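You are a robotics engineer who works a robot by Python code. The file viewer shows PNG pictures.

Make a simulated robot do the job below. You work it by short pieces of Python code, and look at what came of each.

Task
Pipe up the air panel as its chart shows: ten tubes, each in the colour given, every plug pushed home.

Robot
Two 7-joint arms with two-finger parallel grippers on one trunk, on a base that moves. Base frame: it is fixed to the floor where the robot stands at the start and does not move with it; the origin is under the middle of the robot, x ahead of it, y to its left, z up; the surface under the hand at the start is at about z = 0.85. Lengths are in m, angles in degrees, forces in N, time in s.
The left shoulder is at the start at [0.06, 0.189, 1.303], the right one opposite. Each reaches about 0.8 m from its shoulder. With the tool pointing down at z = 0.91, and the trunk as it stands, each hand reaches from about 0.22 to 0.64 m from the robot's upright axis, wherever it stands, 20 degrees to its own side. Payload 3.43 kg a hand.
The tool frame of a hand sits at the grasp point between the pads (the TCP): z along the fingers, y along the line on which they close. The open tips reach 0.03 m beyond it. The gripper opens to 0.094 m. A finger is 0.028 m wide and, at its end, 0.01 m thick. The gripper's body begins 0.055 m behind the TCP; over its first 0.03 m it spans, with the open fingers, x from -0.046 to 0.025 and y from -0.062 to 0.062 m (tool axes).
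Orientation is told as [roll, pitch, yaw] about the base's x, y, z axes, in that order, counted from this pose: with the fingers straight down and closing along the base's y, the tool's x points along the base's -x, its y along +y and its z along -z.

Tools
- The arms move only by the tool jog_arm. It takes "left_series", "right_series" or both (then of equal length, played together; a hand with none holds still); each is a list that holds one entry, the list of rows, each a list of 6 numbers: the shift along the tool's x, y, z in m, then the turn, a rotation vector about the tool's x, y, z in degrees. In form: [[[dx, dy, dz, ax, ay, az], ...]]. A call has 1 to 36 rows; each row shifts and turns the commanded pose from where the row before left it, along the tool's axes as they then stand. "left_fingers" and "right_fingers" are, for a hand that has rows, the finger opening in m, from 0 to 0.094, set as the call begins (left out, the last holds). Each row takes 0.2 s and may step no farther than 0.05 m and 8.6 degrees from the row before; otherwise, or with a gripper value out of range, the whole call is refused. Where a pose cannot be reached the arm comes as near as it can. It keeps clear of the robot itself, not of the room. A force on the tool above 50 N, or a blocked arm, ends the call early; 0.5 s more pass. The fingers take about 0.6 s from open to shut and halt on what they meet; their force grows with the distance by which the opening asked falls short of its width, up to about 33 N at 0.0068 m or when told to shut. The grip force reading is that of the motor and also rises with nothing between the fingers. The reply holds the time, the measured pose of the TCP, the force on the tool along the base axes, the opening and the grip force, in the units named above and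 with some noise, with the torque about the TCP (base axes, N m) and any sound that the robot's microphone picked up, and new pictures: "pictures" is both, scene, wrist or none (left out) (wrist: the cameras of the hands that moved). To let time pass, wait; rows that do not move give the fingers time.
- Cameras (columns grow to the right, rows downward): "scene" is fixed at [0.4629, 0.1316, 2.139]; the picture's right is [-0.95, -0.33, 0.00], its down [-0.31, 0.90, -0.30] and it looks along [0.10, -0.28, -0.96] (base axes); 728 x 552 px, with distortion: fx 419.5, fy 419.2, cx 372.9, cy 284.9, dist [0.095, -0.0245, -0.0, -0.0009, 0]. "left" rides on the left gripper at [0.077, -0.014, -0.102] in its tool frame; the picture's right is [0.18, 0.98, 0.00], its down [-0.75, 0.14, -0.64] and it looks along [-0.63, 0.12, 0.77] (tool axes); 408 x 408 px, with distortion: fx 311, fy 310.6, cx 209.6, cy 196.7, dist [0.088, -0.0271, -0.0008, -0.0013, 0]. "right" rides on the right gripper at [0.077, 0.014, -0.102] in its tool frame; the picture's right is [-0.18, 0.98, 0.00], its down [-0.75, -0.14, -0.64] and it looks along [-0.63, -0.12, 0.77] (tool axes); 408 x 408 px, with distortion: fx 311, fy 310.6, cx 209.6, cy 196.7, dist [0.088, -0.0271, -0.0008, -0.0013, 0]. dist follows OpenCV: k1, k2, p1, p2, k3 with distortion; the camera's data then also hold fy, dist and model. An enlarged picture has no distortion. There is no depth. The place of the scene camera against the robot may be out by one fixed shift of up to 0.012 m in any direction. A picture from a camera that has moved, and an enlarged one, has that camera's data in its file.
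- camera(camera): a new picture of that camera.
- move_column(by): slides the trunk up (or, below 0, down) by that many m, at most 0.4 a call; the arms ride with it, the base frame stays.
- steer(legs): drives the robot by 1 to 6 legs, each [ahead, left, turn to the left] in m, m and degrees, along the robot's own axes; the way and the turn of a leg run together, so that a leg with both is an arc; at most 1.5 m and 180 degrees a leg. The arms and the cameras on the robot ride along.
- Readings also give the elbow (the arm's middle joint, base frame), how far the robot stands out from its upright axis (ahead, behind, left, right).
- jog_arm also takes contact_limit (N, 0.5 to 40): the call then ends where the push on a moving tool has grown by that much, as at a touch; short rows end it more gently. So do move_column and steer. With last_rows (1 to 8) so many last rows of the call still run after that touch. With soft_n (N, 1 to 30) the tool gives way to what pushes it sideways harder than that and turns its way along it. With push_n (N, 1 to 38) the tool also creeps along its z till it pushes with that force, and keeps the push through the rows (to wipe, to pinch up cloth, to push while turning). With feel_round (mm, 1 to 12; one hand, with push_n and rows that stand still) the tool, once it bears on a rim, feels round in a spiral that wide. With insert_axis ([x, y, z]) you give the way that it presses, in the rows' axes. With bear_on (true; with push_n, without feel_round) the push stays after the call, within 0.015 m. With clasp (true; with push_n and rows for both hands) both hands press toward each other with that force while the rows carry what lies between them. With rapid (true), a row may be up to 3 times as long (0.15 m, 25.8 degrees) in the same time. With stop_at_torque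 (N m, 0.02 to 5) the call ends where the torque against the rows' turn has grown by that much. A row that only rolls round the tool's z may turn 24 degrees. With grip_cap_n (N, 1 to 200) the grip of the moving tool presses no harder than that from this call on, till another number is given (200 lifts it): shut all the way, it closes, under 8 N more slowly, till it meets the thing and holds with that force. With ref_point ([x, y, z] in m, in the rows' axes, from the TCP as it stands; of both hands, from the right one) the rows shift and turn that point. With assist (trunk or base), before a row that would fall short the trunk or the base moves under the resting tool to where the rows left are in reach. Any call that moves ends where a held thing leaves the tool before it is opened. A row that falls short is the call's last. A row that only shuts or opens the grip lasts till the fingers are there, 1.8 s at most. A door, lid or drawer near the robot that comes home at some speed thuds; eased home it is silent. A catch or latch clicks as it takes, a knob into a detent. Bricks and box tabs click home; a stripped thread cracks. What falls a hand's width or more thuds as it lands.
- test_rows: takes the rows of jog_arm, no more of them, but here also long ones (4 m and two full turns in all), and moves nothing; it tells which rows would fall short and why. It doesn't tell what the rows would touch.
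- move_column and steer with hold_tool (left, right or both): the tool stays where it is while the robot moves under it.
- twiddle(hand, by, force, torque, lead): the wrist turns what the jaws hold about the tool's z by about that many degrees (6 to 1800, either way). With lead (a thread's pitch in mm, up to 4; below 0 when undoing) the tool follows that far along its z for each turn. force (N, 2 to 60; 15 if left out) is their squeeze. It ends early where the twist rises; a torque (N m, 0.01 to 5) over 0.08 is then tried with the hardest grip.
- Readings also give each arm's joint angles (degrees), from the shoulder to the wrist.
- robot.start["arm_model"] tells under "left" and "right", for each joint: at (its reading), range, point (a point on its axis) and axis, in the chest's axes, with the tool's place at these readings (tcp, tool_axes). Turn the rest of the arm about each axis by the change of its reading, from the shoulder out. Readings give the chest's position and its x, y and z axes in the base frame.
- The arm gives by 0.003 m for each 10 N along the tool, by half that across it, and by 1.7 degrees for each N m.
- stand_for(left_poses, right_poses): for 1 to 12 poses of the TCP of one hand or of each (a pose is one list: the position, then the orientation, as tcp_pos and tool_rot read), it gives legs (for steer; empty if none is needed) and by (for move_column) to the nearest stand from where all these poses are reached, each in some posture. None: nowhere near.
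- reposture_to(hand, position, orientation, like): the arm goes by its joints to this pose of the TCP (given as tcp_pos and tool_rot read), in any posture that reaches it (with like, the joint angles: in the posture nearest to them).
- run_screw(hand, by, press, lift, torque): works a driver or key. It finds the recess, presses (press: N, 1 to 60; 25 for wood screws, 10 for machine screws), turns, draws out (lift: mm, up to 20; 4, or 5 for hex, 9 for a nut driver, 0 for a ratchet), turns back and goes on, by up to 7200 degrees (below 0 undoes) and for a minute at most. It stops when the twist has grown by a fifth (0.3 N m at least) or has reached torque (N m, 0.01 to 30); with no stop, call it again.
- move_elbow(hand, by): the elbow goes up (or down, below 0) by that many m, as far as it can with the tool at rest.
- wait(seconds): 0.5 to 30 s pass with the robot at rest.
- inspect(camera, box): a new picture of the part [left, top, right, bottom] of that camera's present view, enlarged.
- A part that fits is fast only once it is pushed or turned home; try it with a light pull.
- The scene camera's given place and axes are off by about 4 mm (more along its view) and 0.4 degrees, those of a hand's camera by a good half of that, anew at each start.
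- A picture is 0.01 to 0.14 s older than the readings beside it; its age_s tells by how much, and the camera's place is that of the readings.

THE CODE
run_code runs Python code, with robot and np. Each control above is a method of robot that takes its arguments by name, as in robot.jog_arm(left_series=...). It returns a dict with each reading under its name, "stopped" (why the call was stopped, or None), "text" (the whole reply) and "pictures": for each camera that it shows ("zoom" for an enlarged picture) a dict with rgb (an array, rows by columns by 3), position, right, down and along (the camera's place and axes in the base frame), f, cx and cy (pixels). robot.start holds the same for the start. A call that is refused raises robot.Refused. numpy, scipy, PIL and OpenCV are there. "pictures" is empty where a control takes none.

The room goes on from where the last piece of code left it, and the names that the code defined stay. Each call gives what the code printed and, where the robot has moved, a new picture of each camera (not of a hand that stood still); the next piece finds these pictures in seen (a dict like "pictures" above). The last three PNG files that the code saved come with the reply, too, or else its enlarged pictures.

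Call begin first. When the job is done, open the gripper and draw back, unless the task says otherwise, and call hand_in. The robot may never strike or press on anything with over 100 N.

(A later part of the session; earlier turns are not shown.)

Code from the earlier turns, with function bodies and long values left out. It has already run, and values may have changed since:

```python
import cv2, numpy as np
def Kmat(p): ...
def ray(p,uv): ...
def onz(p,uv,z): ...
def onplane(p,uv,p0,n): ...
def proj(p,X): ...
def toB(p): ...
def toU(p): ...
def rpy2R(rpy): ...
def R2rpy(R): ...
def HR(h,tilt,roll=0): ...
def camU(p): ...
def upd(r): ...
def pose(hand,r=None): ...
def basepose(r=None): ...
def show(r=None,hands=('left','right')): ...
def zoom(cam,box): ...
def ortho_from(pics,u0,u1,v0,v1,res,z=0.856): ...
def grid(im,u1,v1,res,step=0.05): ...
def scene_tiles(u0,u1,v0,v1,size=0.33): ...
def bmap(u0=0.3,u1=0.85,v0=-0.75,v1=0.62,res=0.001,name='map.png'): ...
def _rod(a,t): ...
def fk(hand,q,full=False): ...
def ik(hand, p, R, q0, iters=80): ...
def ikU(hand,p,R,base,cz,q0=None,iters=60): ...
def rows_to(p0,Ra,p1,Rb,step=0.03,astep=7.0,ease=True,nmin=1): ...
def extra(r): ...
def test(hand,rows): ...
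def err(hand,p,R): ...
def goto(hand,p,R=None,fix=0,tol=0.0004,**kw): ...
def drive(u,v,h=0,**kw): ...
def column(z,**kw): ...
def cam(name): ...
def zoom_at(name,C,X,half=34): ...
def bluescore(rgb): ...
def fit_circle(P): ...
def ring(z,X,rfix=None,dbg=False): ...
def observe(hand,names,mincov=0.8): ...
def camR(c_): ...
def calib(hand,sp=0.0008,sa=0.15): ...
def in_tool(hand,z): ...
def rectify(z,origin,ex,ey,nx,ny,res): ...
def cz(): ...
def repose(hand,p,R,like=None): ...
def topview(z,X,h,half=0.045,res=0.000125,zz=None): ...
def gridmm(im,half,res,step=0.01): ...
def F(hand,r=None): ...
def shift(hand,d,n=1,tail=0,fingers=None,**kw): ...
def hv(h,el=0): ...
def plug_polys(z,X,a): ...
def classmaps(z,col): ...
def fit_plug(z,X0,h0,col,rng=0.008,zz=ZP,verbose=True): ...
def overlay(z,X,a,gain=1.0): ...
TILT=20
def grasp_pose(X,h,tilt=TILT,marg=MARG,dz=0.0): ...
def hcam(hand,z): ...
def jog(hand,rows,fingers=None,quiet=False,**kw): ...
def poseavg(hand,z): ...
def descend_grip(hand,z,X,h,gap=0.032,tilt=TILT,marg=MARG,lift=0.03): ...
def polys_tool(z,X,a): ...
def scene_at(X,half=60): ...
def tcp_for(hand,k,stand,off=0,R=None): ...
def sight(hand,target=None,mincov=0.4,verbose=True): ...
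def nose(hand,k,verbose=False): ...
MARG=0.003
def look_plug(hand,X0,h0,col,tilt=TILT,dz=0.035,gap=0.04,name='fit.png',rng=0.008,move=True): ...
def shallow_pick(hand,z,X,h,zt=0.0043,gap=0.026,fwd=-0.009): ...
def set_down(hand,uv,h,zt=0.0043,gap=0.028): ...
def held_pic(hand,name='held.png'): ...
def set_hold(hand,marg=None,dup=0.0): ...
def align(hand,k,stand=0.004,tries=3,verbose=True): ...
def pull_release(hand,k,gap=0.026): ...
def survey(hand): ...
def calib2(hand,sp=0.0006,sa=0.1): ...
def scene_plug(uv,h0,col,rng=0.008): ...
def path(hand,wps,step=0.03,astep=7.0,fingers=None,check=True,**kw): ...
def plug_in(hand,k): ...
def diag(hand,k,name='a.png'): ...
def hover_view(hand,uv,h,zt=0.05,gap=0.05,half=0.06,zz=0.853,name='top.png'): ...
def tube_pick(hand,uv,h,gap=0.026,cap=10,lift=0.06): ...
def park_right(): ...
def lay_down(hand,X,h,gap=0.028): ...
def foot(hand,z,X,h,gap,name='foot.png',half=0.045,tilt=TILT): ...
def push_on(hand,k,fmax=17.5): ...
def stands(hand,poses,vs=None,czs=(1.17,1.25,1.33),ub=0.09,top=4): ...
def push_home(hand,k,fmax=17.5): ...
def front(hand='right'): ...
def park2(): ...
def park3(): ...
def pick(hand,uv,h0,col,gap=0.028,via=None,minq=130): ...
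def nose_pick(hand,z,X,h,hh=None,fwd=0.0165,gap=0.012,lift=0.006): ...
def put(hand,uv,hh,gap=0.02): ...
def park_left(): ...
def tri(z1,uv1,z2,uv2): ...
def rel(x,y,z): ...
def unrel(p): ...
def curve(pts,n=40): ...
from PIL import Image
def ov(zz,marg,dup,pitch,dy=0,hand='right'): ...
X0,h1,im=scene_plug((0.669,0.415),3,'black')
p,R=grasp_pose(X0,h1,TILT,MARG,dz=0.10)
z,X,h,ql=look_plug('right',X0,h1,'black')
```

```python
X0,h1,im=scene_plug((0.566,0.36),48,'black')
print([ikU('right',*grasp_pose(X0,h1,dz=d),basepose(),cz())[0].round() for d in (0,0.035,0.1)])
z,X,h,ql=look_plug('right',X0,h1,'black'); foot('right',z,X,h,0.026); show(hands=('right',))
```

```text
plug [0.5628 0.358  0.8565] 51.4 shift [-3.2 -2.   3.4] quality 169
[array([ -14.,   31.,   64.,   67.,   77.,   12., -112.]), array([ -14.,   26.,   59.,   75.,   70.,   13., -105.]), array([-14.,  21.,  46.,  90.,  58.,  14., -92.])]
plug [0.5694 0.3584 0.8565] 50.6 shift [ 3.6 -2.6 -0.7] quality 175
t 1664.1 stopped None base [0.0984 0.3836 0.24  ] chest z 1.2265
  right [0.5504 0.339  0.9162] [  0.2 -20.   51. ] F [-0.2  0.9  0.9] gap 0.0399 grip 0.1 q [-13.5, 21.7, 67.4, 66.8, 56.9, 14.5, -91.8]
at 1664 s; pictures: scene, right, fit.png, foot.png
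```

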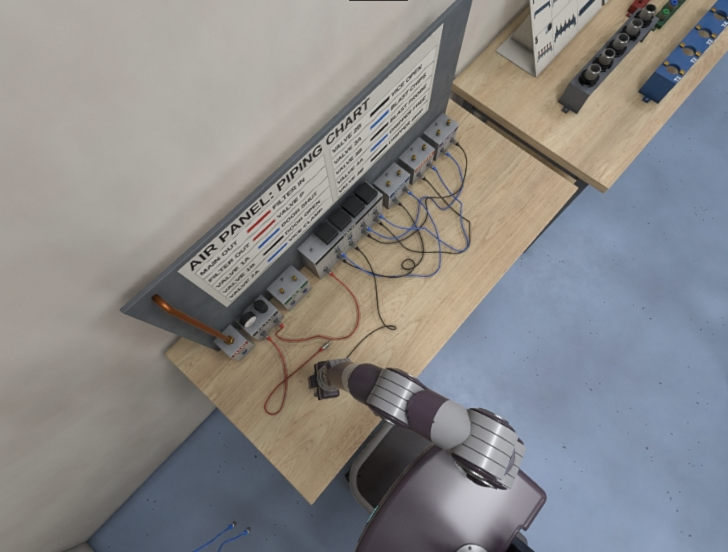

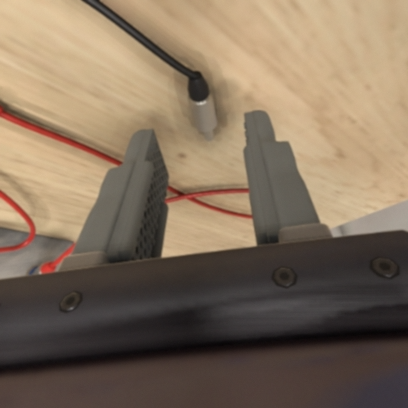

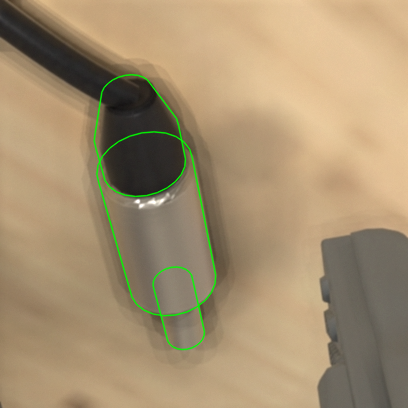

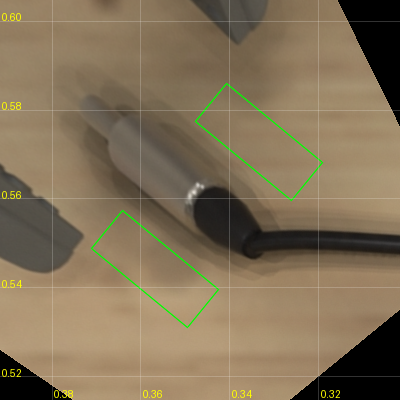

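```python
descend_grip('right',z,X,h,gap=0.026); set_hold('right')
p,R=tcp_for('right','VOPEN',0.014)
path('right',[([0.57,0.32,1.0],HR(35,18)),([0.60,0.19,1.05],HR(5,18)),(p+[-0.02,0,0.07],R)],step=0.02)
path('right',[(p,R)],step=0.01,contact_limit=4); diag('right','VOPEN'); show(hands=('right',))
```

```text
touch z err -0.5 mm
gap 0.0116 grip 33.3 F [-0.1 -0.   0.4]
lifted gap 0.0116 F [-0.  -0.7 -0.7]
rings  VCLAMP(1.0,1.5 r8.48 c1.0) P(0.6,1.6 r8.39 c0.6) | corr [-0.3 -1.  -1.2] cost 2.3
mm/px 0.06668235663293323
t 1679.0 stopped None base [0.0984 0.3836 0.24  ] chest z 1.2274
  right [0.7289 0.166  0.9167] [ -0.2 -20.2  -0.1] F [ 0.6 -0.8 -0.2] gap 0.0116 grip 32.4 q [3.8, 65.1, 10.4, 65.9, 3.3, 18.3, -6.5]
at 1679 s; pictures: scene, right, a.png
```

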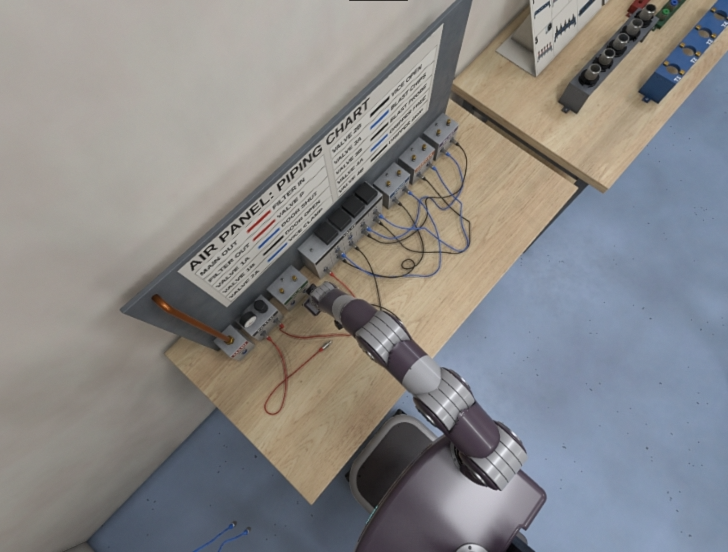

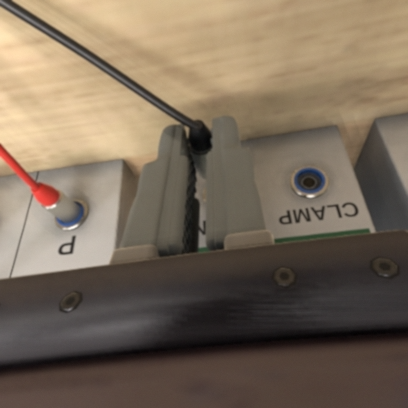

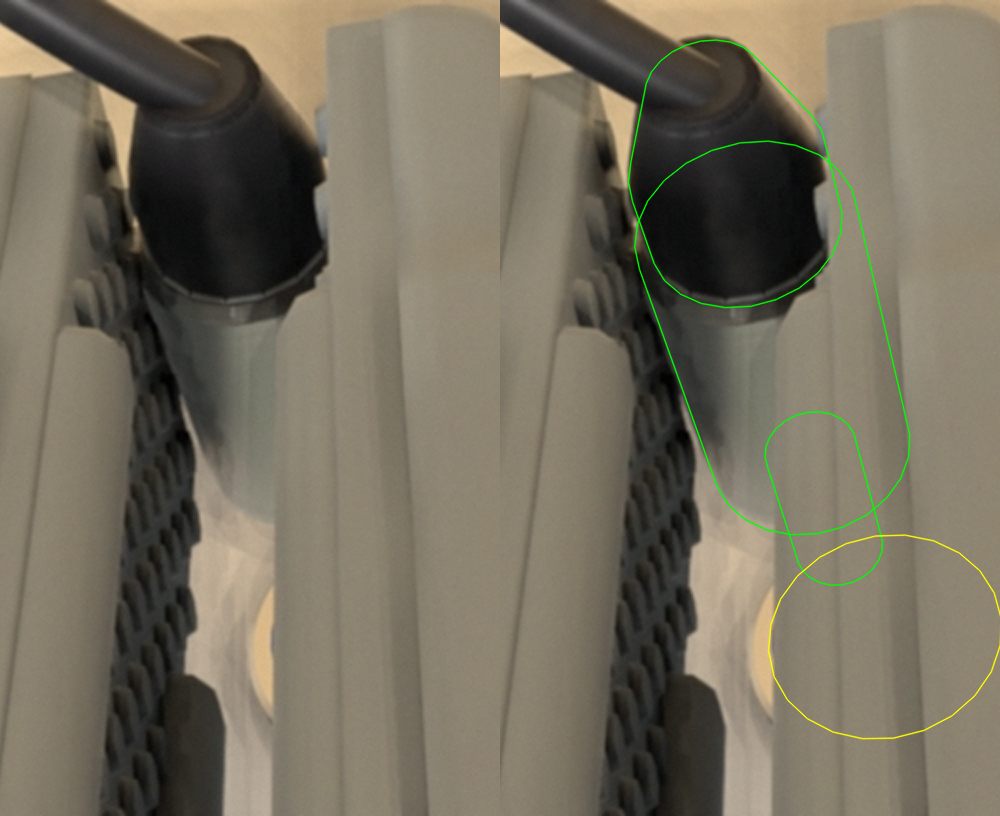

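```python
set_hold('right',0.0025)
ok=plug_in('right','VOPEN'); print(ok); show(hands=('right',))
```

```text
rings  VCLAMP(1.0,1.5 r8.48 c1.0) P(0.6,1.6 r8.39 c0.6) | corr [-0.3 -1.  -1.2] cost 2.3
aligned, last error [-0.4  0.2 -0. ] rings 2
first touch at [ 3.6 -1.8 -0.1] F [-2.4 -0.1 -0.4]
 nudged to [ 6.6  0.1 -1.2] F [-2.2  1.8 -3.2]
NOTE: heard: snap
push 4.8 4.6 7.4 7.6 10.5 11.9 12.7 13.8 9.7 SNAP 9.4 9.9 11.6 F [-11.6   2.7  -0.8] nose [16.5  0.1 -1.4] [  0.3 -19.2   0.1]
pull ['-3.5', '-1.3', '0.4', '2.1', '5.1'] depth 16.5 -> 16.5 HOLDS
True
t 1706.5 stopped None base [0.0984 0.3836 0.24  ] chest z 1.2275
  right [0.7413 0.1664 0.9607] [  0.3 -20.1   0. ] F [-0.5 -0.   0.1] gap 0.0257 grip 0.0 q [3.9, 61.2, 8.8, 66.0, 3.8, 24.0, -7.0]
at 1706 s; pictures: scene, right, home.png
```

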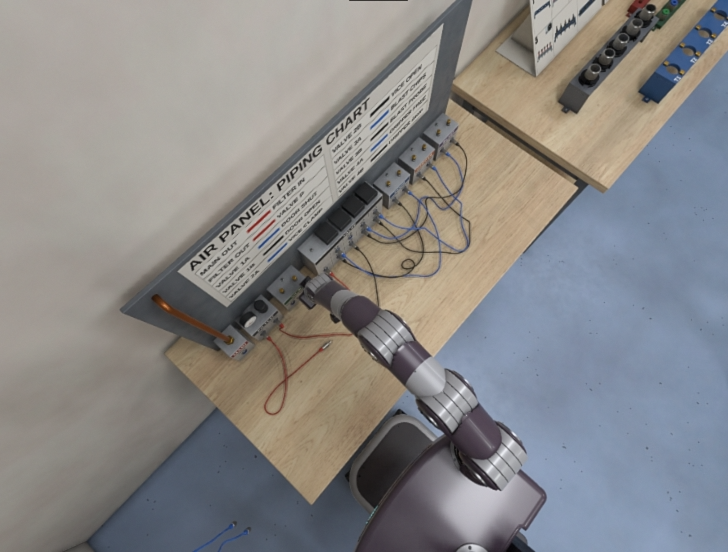

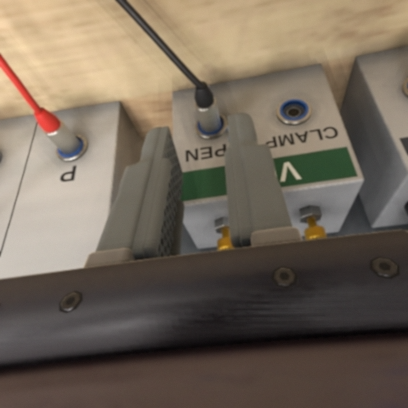

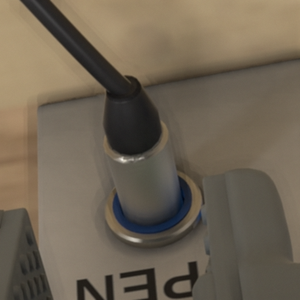

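```python
path('right',[([0.66,0.17,1.03],HR(-5,15)),([0.62,0.36,1.02],HR(-50,5))],step=0.035)
zt_=hover_view('right',(0.642,0.445),-90,zt=0.05,gap=0.04); show(hands=('right',))
```

```text
t 1712.0 stopped None base [0.0984 0.3836 0.24  ] chest z 1.2278
  right [0.6431 0.4433 0.928 ] [  0.3  -0.1 -90.1] F [0.1 0.  0.5] gap 0.0396 grip 0.1 q [-26.7, 70.7, 6.2, 53.1, -0.4, 49.6, 117.1]
at 1712 s; pictures: scene, right, top.png
```

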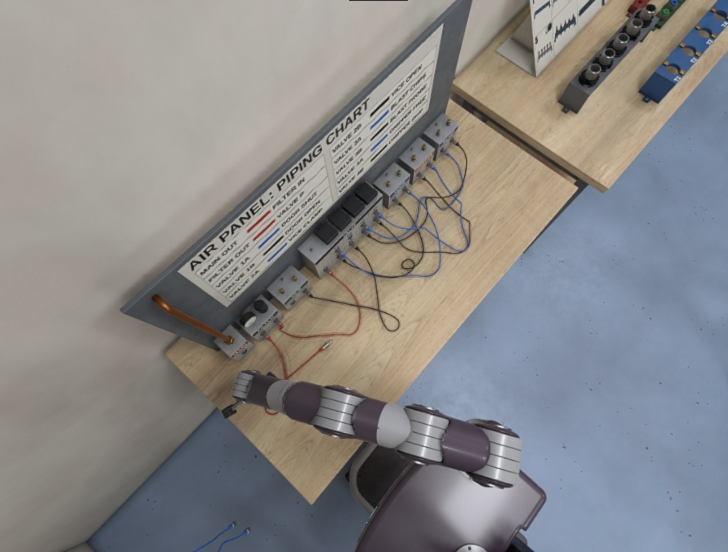

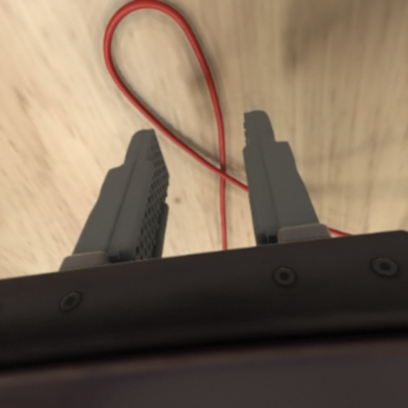

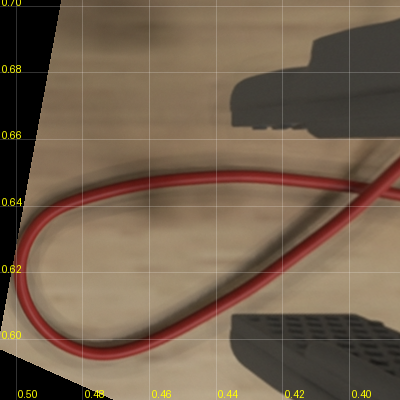

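```python
tube_pick('right',(0.648,0.445),-88,gap=0.018,cap=10,lift=0.04)
path('right',[([0.63,0.46,1.0],HR(-60,8)),([0.61,0.45,1.11],HR(-20,14))],step=0.012,astep=5); robot.wait(seconds=1.5); show(hands=('right',))
```

```text
touch -0.0003
gap 0.0036 10.9
gap 0.0036 [-0.3 -0.   0.4]
t 1723.8 stopped None base [0.0984 0.3836 0.24  ] chest z 1.2278
  right [0.6103 0.4516 1.1099] [  0.  -13.7 -20.5] F [1.1 0.7 0.1] gap 0.0036 grip 10.7 q [-33.2, 39.9, 8.3, 75.2, -14.6, 49.3, 62.7]
at 1725 s; pictures: scene, right
```

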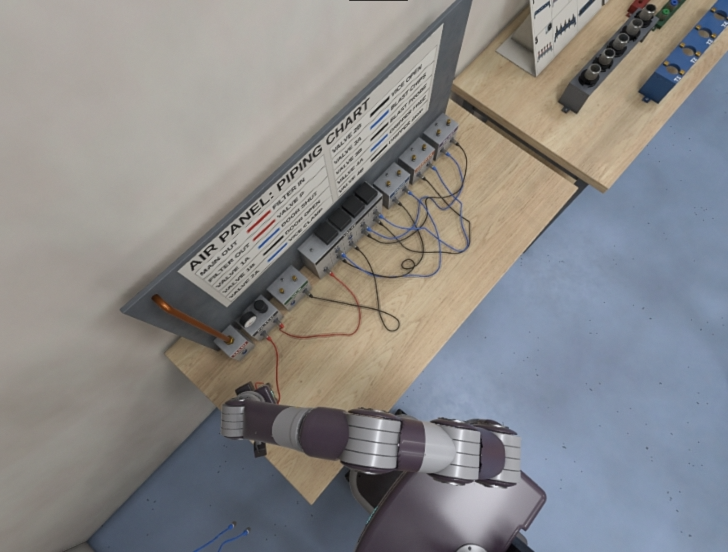

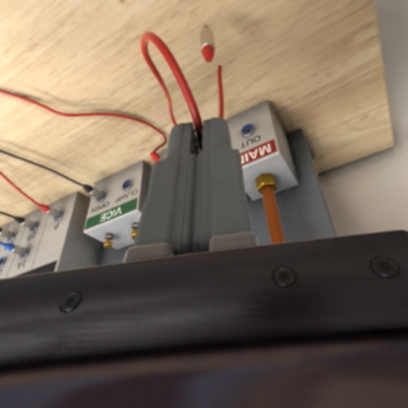

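```python
ims=[]
for i in range(3):
    robot.wait(seconds=1.0)
    ims.append(zoom('right',[170,10,250,90])['rgb'])
Image.fromarray(np.hstack(ims)).save('a.png')
z=scene_at([0.66,0.44,0.9],half=35); Image.fromarray(z['rgb']).save('b.png')
```

```text
at 1733 s; pictures: scene, a.png, b.png
```

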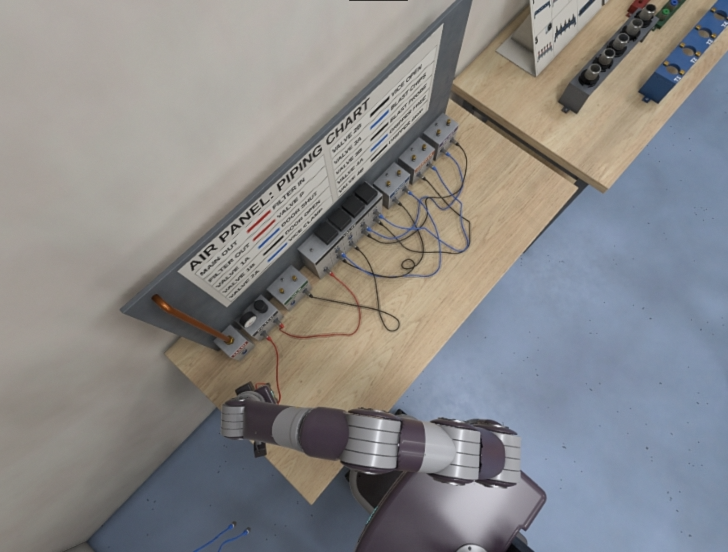

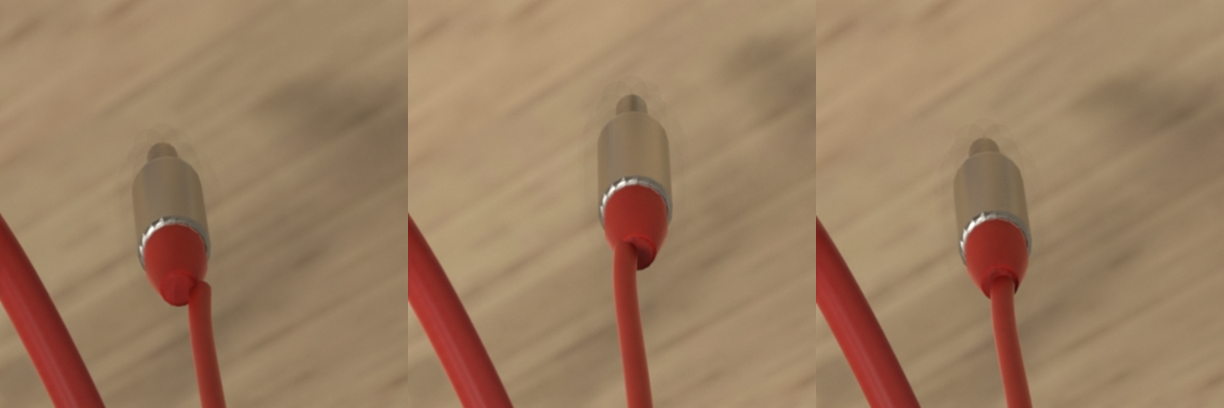

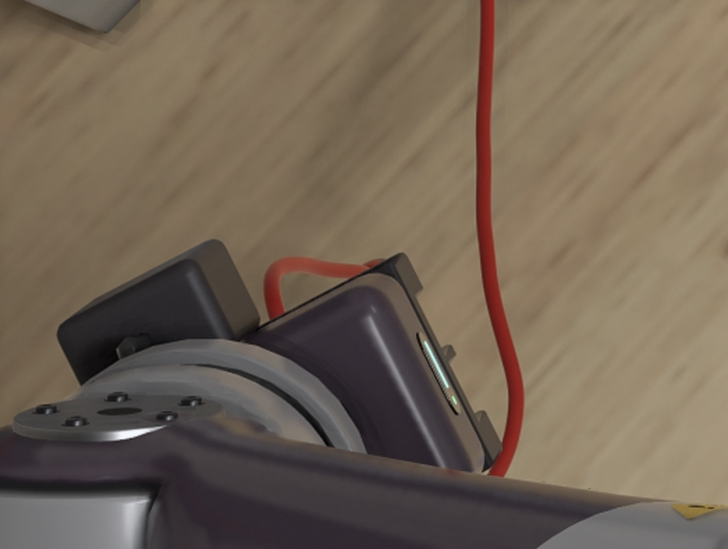

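```python
path('right',[([0.655,0.46,1.075],HR(-15,10))],step=0.006); robot.wait(seconds=2)
path('right',[([0.655,0.46,1.035],HR(-12,5)),([0.61,0.46,0.99],HR(-10,0)),([0.56,0.455,0.93],HR(-10,0))],step=0.008); show(hands=('right',))
```

```text
t 1746.7 stopped None base [0.0984 0.3836 0.24  ] chest z 1.2284
  right [0.56   0.4551 0.9303] [ -0.1  -0.3 -10.2] F [-0.5  0.3  0.3] gap 0.0036 grip 10.8 q [-32.4, 58.9, 8.1, 78.9, -0.6, 33.7, 43.2]
at 1747 s; pictures: scene, right
```

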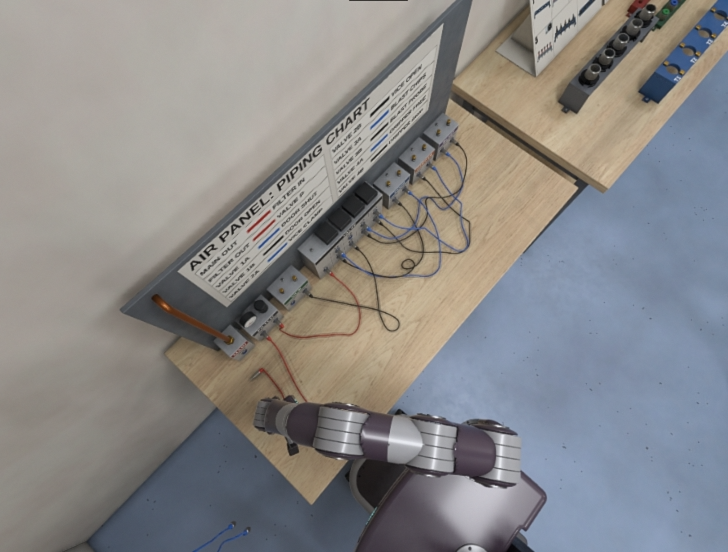

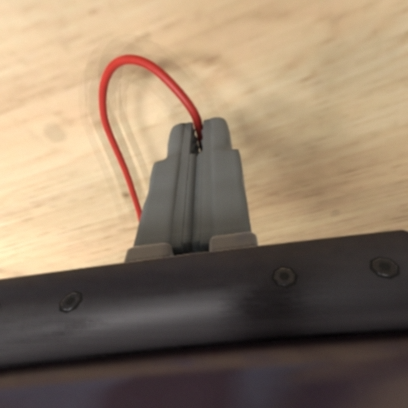

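```python
path('right',[([0.515,0.445,0.895],HR(-20,0))],step=0.008); print(F('right'))
put('right',(0.51,0.443),-20,gap=0.02)
path('right',[([0.48,0.25,1.03],HR(0,10))],step=0.035)
im=bmap(0.40,0.82,0.15,0.58,res=0.0007)
```

```text
[ 0.5463 -0.5306 -0.3   ]
touch 0.0008
at 1757 s; pictures: scene, right, map.png
```

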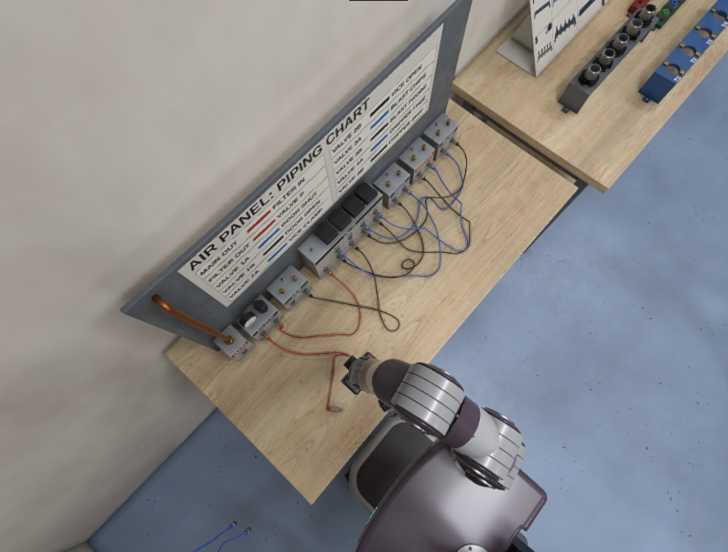

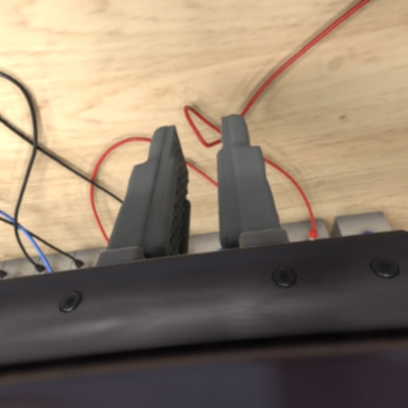

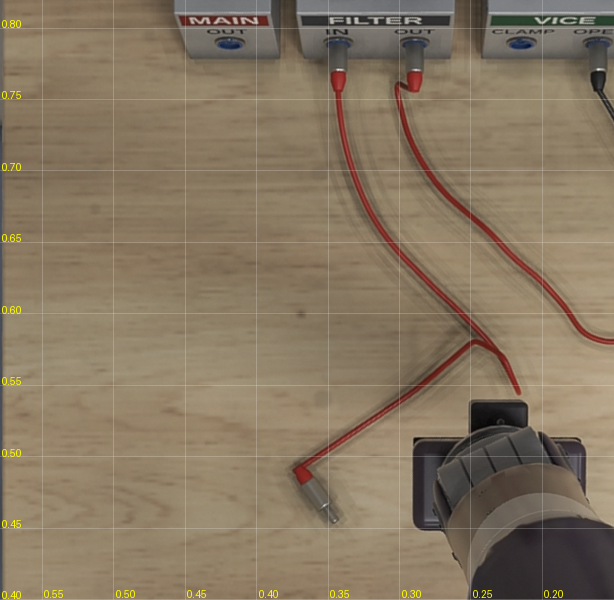

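```python
X0,h1,im=scene_plug((0.465,0.352),-147,'red')
path('right',[([0.47,0.35,0.98],HR(20,4))],step=0.03)
zt_=hover_view('right',(X0[0]+0.008,X0[1]+0.002),h1+180,zt=0.04,gap=0.04)
z,X,h,ql=look_plug('right',X0,h1,'red',move=False); show(hands=('right',))
```

```text
plug [0.4597 0.3572 0.8565] -145.9 shift [-5.3  5.2  1.1] quality 181
plug [0.4668 0.3588 0.8565] -144.2 shift [ 4.1 -1.4  1.7] quality 142
t 1760.2 stopped None base [0.0984 0.3836 0.24  ] chest z 1.227
  right [0.4706 0.3621 0.9179] [ 0.2  0.2 34.1] F [-0.1 -0.7  0.9] gap 0.0406 grip 0.0 q [-27.2, 45.7, 16.7, 106.9, 0.9, 10.8, -7.7]
at 1760 s; pictures: scene, right, top.png, fit.png
```

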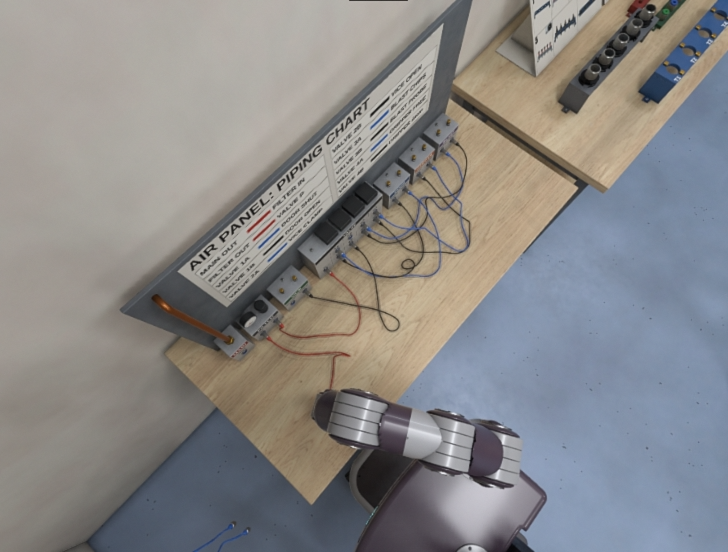

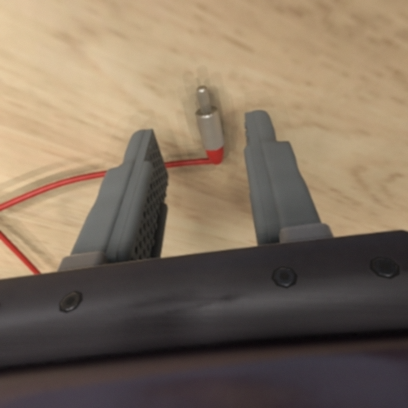

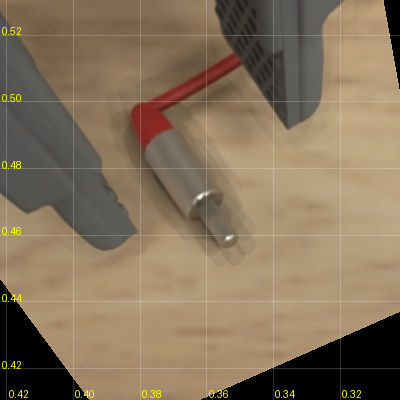

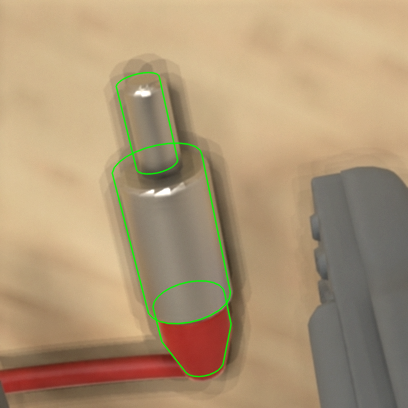

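```python
shallow_pick('right',z,X,h+180,zt=0.002,gap=0.026,fwd=0.008)
path('right',[([0.50,0.385,0.90],HR(-20,0)),([0.55,0.42,0.90],HR(-70,0)),([0.585,0.435,0.90],HR(-112,0))],step=0.012,astep=6); show(hands=('right',))
```

```text
no touch 0.0006000000000000449
gap 0.0123 10.7
gap 0.0123
t 1773.5 stopped None base [0.0984 0.3836 0.24  ] chest z 1.2293
  right [0.5835 0.4343 0.9009] [   0.2    0.  -111.8] F [ 0.2  0.6 -1. ] gap 0.0123 grip 11.4 q [-28.8, 65.5, 6.9, 73.3, -0.2, 34.1, 140.8]
at 1774 s; pictures: scene, right
```

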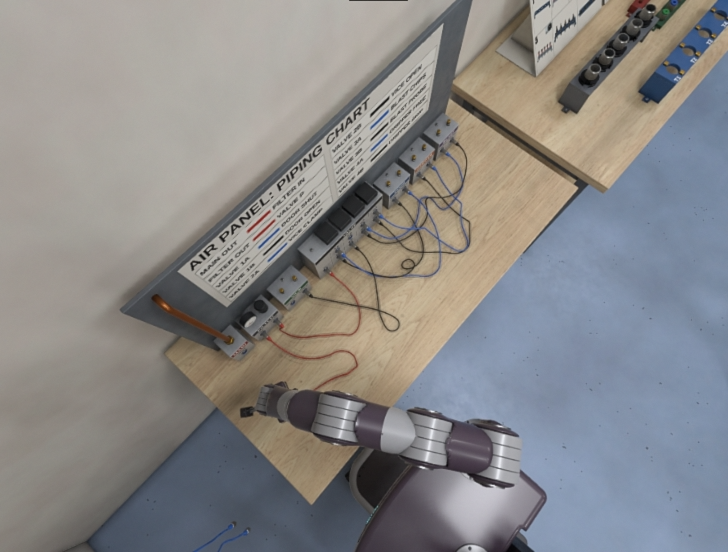

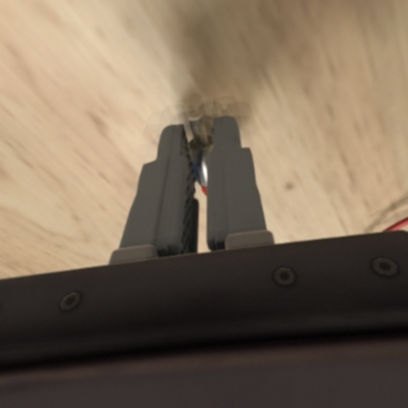

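```python
set_down('right',(0.59,0.44),-112,zt=0.002)
shift('right',[0,0,0.05],n=3)
path('right',[([0.55,0.35,1.02],HR(-50,5)),([0.48,0.20,1.05],HR(0,10))],step=0.035)
im=bmap(0.40,0.82,0.15,0.58,res=0.0007)
```

```text
touch 0.0016
at 1785 s; pictures: scene, right, map.png
```

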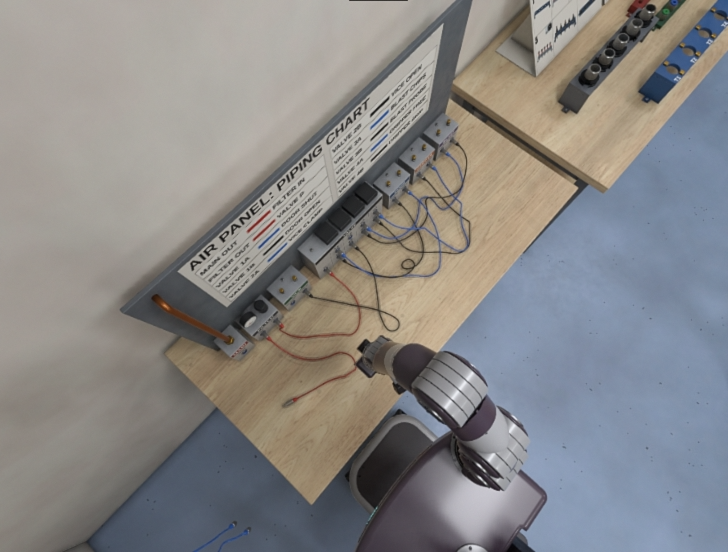

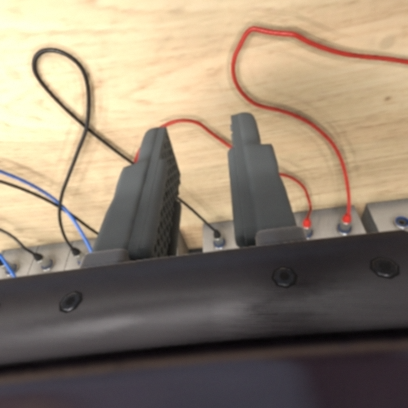

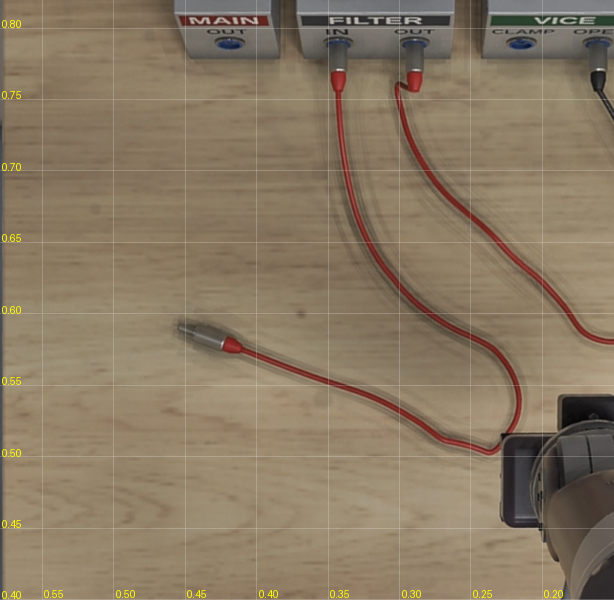

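```python
drive(0.098,0.41,contact_limit=8)
X0,h1,im=scene_plug((0.587,0.443),70,'red')
print([ikU('right',*grasp_pose(X0,h1,dz=d),basepose(),cz())[0].round() for d in (0,0.035,0.1)])
p,R=grasp_pose(X0,h1,TILT,MARG,dz=0.10)
path('right',[(p,HR(h1,14))],step=0.04)
z,X,h,ql=look_plug('right',X0,h1,'red'); foot('right',z,X,h,0.026); show()
```

```text
plug [0.586  0.4436 0.8565] 71.2 shift [-1.   0.6  1.2] quality 183
[array([ -18.,   48.,   40.,   68.,   54.,   20., -103.]), array([-18.,  43.,  38.,  73.,  50.,  21., -99.]), array([-18.,  36.,  31.,  82.,  42.,  24., -90.])]
plug [0.5936 0.4445 0.8565] 70.7 shift [ 4.5 -2.  -0.5] quality 172
t 1790.2 stopped None base [0.097  0.4103 0.44  ] chest z 1.228
  left [0.4658 0.7409 1.2641] [ -0.  -24.1  22.6] F [-0.5  0.4 -0.5] gap 0.0066 grip 25.0 q [24.2, -19.0, 23.1, 110.4, 1.1, 41.3, -2.3]
  right [0.581  0.4201 0.9192] [  0.3 -20.3  71.2] F [ 0.3 -0.1  0. ] gap 0.0402 grip 0.0 q [-17.4, 44.6, 33.5, 76.4, 52.0, 21.0, -101.9]
at 1791 s; pictures: scene, right, left, fit.png, foot.png
```

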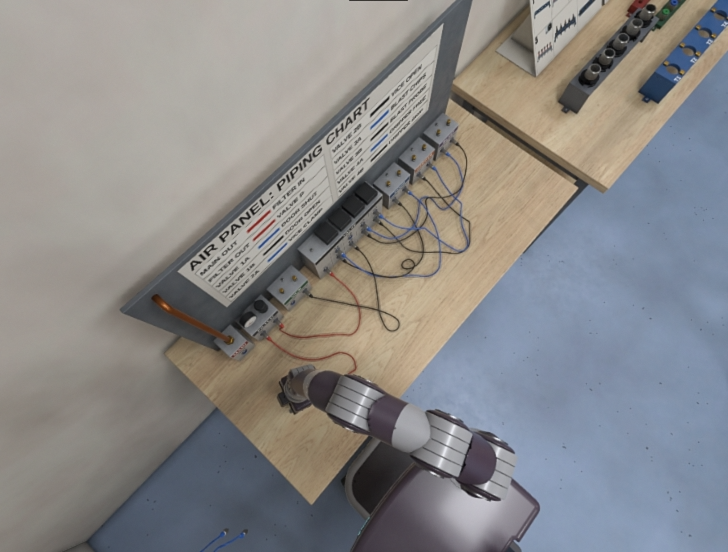

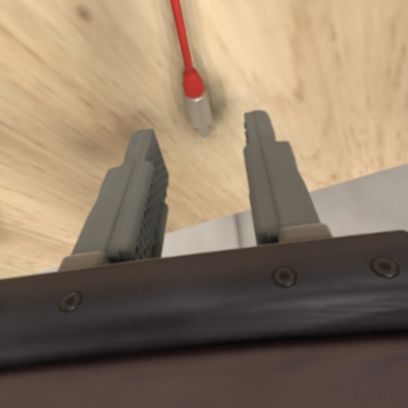

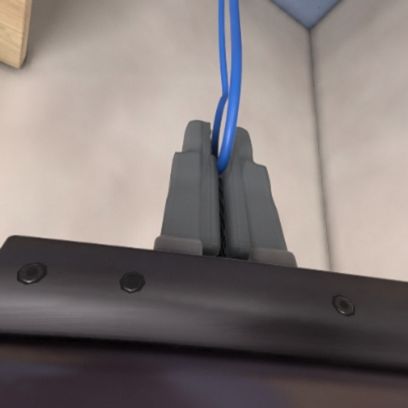

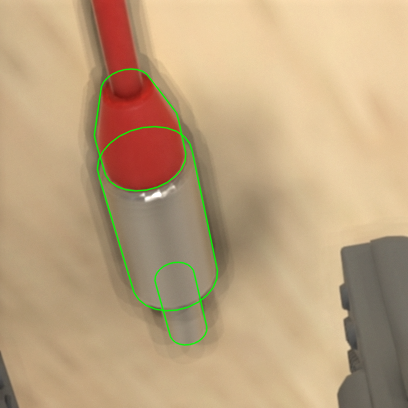

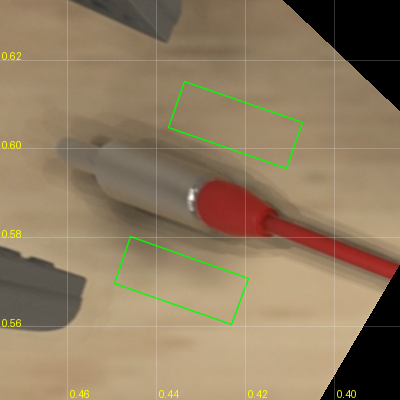

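```python
descend_grip('right',z,X,h,gap=0.026); set_hold('right')
p,R=tcp_for('right','MAIN',0.014)
path('right',[([0.63,0.44,0.93],HR(30,20)),(p+[-0.02,0,0.01],R)],step=0.015,astep=6)
path('right',[(p,R)],step=0.01,contact_limit=4); diag('right','MAIN'); show(hands=('right',))
```

```text
touch z err -0.5 mm
gap 0.0118 grip 33.2 F [-0.4  0.7 -1. ]
lifted gap 0.0118 F [-0.2 -0.2 -0.5]
rings  FIN(3.0,2.5 r8.30 c0.6) FOUT(2.9,2.0 r8.23 c0.6) | corr [-0.9 -2.  -1.4] cost 2.8
mm/px 0.06668235663293323
t 1806.1 stopped None base [0.097  0.4103 0.44  ] chest z 1.228
  right [0.7282 0.417  0.9167] [  0.  -20.1   0. ] F [-0.5 -0.  -0.3] gap 0.0118 grip 33.3 q [-20.8, 79.8, -8.7, 63.6, -15.7, 27.0, 33.7]
at 1807 s; pictures: scene, right, a.png
```

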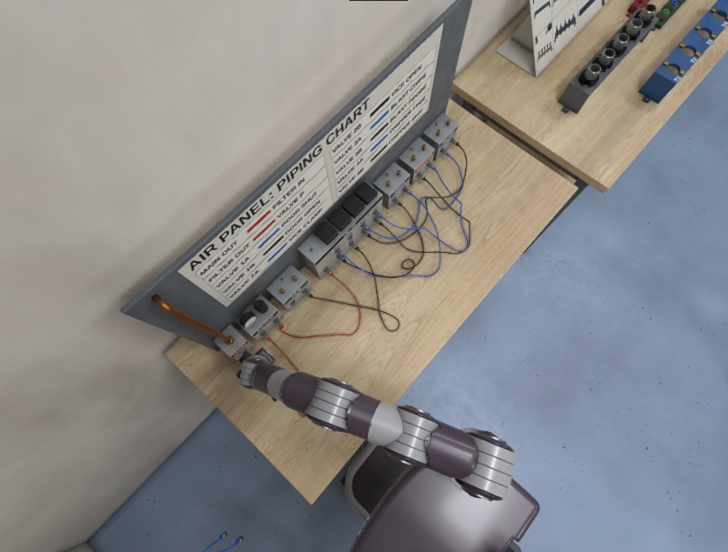

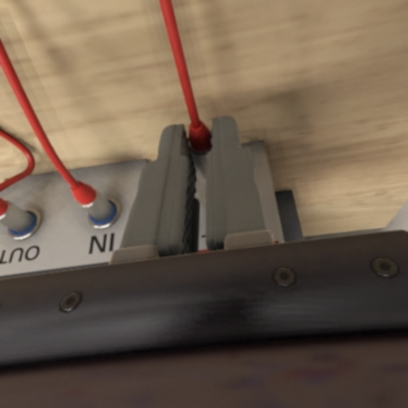

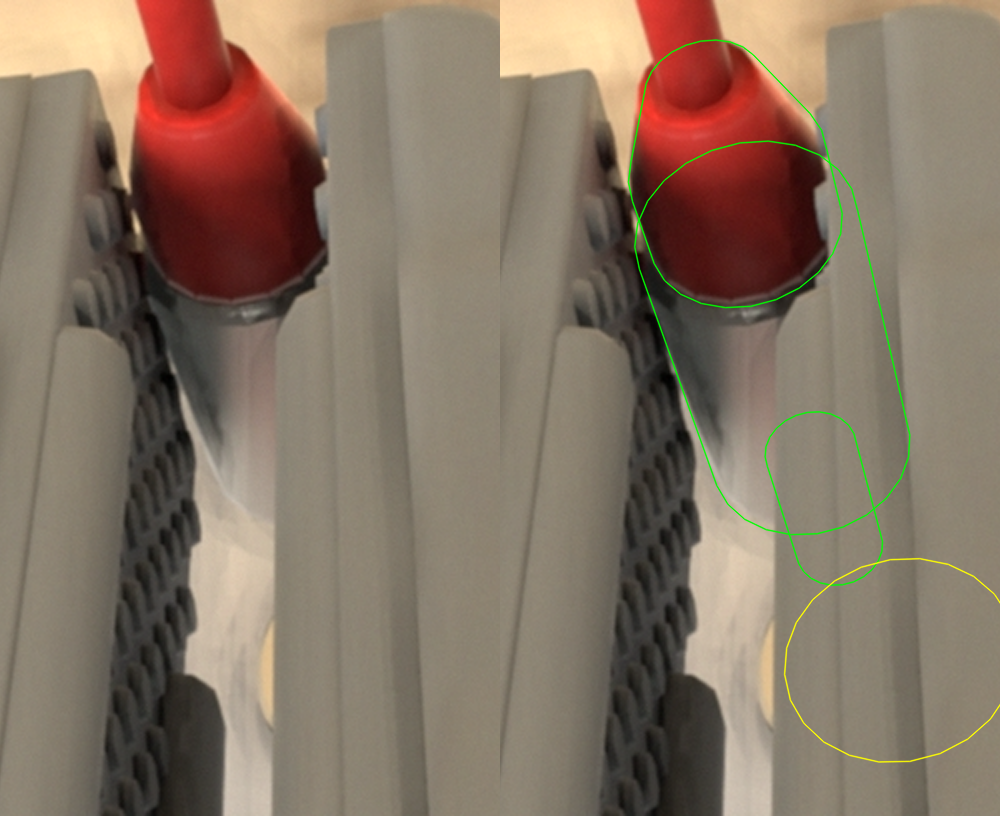

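```python
set_hold('right',0.0025)
ok=plug_in('right','MAIN'); print(ok); show(hands=('right',))
```

```text
rings  FIN(2.4,2.1 r8.36 c0.6) FOUT(2.7,2.1 r8.28 c0.6) | corr [-0.9 -1.6 -1.2] cost 1.9
aligned, last error [-0.  -1.  -1.1] rings 1
first touch at [ 7.1 -0.3 -0.8] F [-1.1 -0.2  0.1]
NOTE: heard: snap
push 3.7 5.1 6.3 8.1 9.6 11.1 11.4 12.9 10.2 SNAP 8.9 10.5 13.3 F [-13.3   1.2   1.5] nose [16.6 -0.6 -1.8] [  0.2 -19.1   0.1]
pull ['-0.6', '1.2', '4.7'] depth 16.6 -> 15.6 HOLDS
True
t 1831.9 stopped None base [0.097  0.4103 0.44  ] chest z 1.2294
  right [0.7409 0.4178 0.9623] [  0.1 -19.8   0. ] F [-0.1 -0.5  0.4] gap 0.0253 grip 0.0 q [-20.2, 76.7, -10.0, 61.5, -12.0, 33.6, 29.2]
at 1832 s; pictures: scene, right, home.png
```

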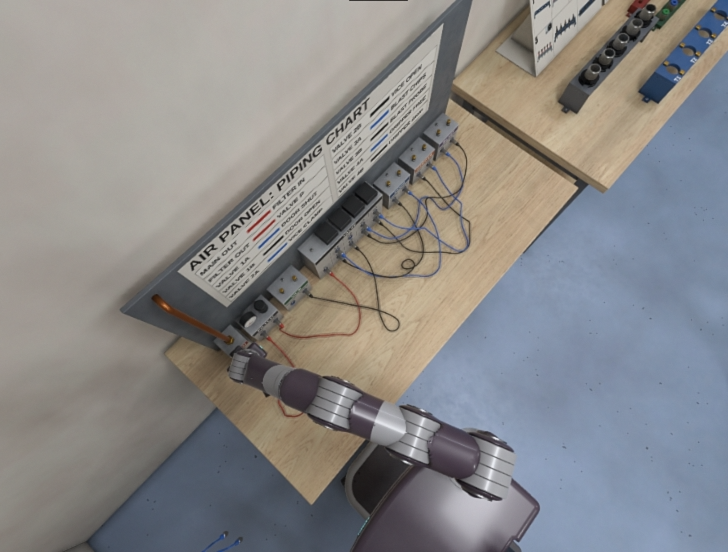

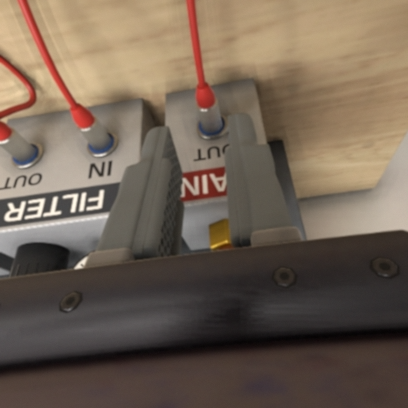

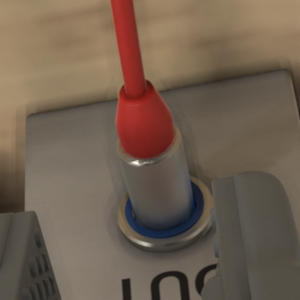

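```python
path('right',[([0.66,0.41,1.03],HR(0,18)),(rel(0.34,-0.20,1.10),HR(-10,10))],step=0.035)
column(1.25); park3(); drive(0.095,0.20,contact_limit=8); show()
im=bmap(0.3,0.85,-0.45,0.62)
```

```text
t 1843.4 stopped None base [0.0905 0.2097 0.14  ] chest z 1.2459
  left [0.4611 0.5337 1.293 ] [ -0.1 -24.1  22.8] F [ 0.1 -0.4 -1.2] gap 0.0066 grip 24.9 q [24.1, -15.7, 16.5, 113.2, 1.0, 41.8, -2.1]
  right [ 0.3248 -0.0858  1.1294] [  0.4  -8.5 -20.2] F [-0.3  0.7 -0.4] gap 0.0253 grip 0.1 q [33.5, -11.6, 16.8, 147.7, 6.8, 19.0, -19.5]
at 1844 s; pictures: scene, right, left, map.png
```

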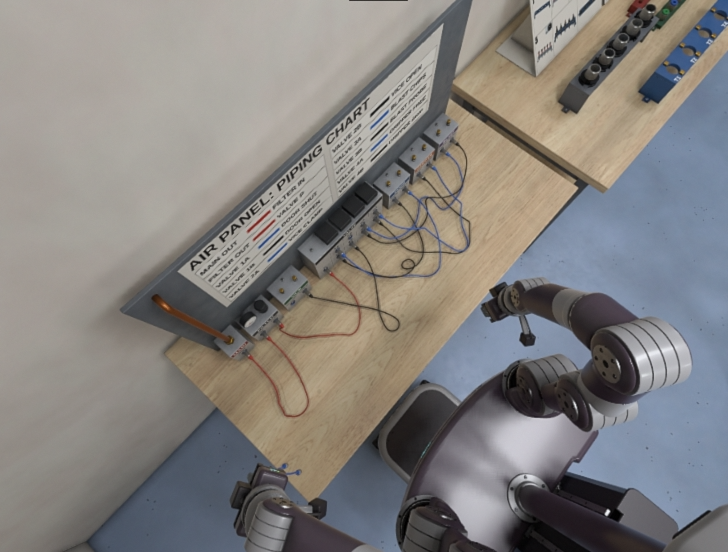

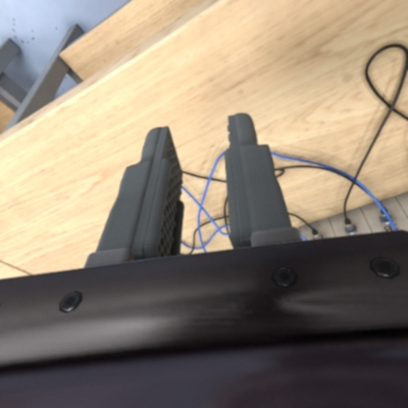

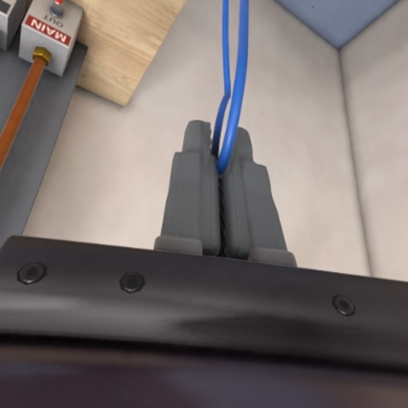

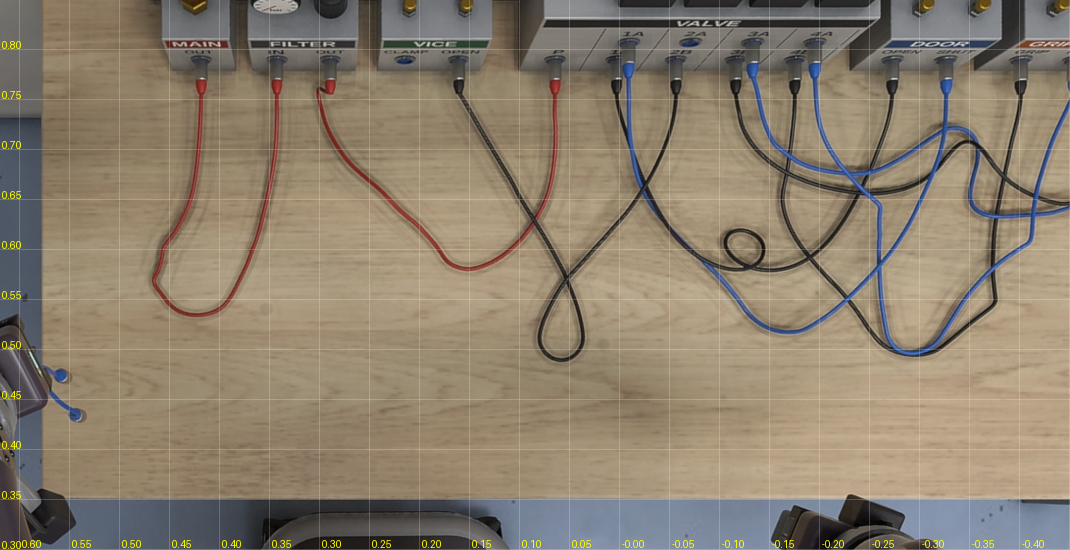

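```python
path('left',[([0.50,0.33,1.285],HR(15,22)),([0.515,0.135,1.27],HR(8,20))],step=0.008,astep=3)
robot.wait(seconds=4); show()
```

```text
t 1859.2 stopped None base [0.0904 0.2098 0.14  ] chest z 1.2505
  left [0.5159 0.1334 1.2698] [  0.1 -20.    8.2] F [0.1 0.7 0.4] gap 0.0062 grip 25.0 q [-42.8, 14.4, 10.3, 88.0, -18.7, 55.8, 59.9]
  right [ 0.3266 -0.0864  1.1303] [  0.4  -8.4 -20.2] F [ 0.5 -0.6  0.8] gap 0.0253 grip 0.0 q [33.5, -14.6, 22.7, 144.7, 6.8, 19.1, -19.4]
at 1863 s; pictures: scene, left
```

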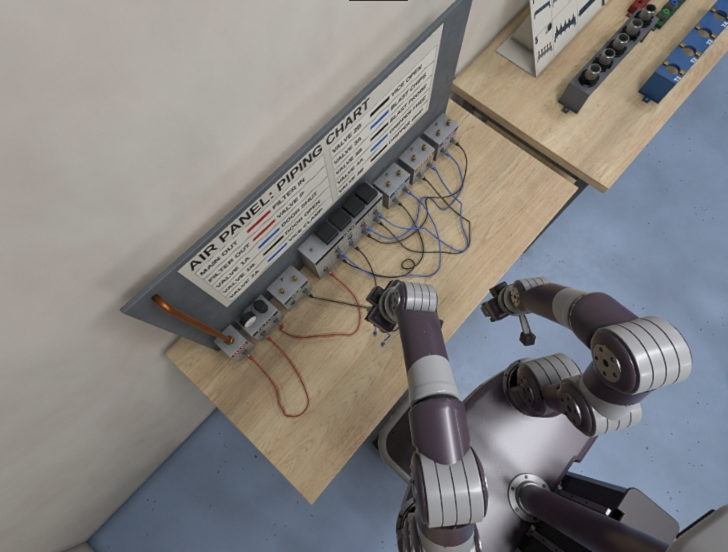

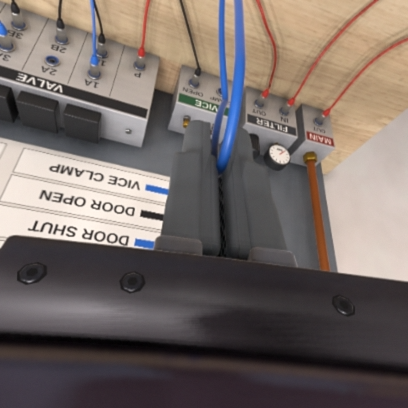

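```python
path('left',[([0.518,0.135,1.225],HR(8,16)),([0.518,0.18,1.185],HR(8,14)),([0.51,0.27,1.125],HR(8,10))],step=0.007,astep=3); show(hands=('left',))
z=scene_at([0.50,0.15,0.86],half=50); Image.fromarray(z['rgb']).save('a.png')
```

```text
t 1874.2 stopped None base [0.0905 0.2098 0.14  ] chest z 1.2538
  left [0.5107 0.2718 1.1236] [ -0.1 -10.3   7.7] F [ 0.7 -0.6 -0.2] gap 0.0062 grip 24.7 q [-21.9, 13.2, 21.2, 108.0, -10.2, 28.9, 37.9]
at 1874 s; pictures: scene, left, a.png
```

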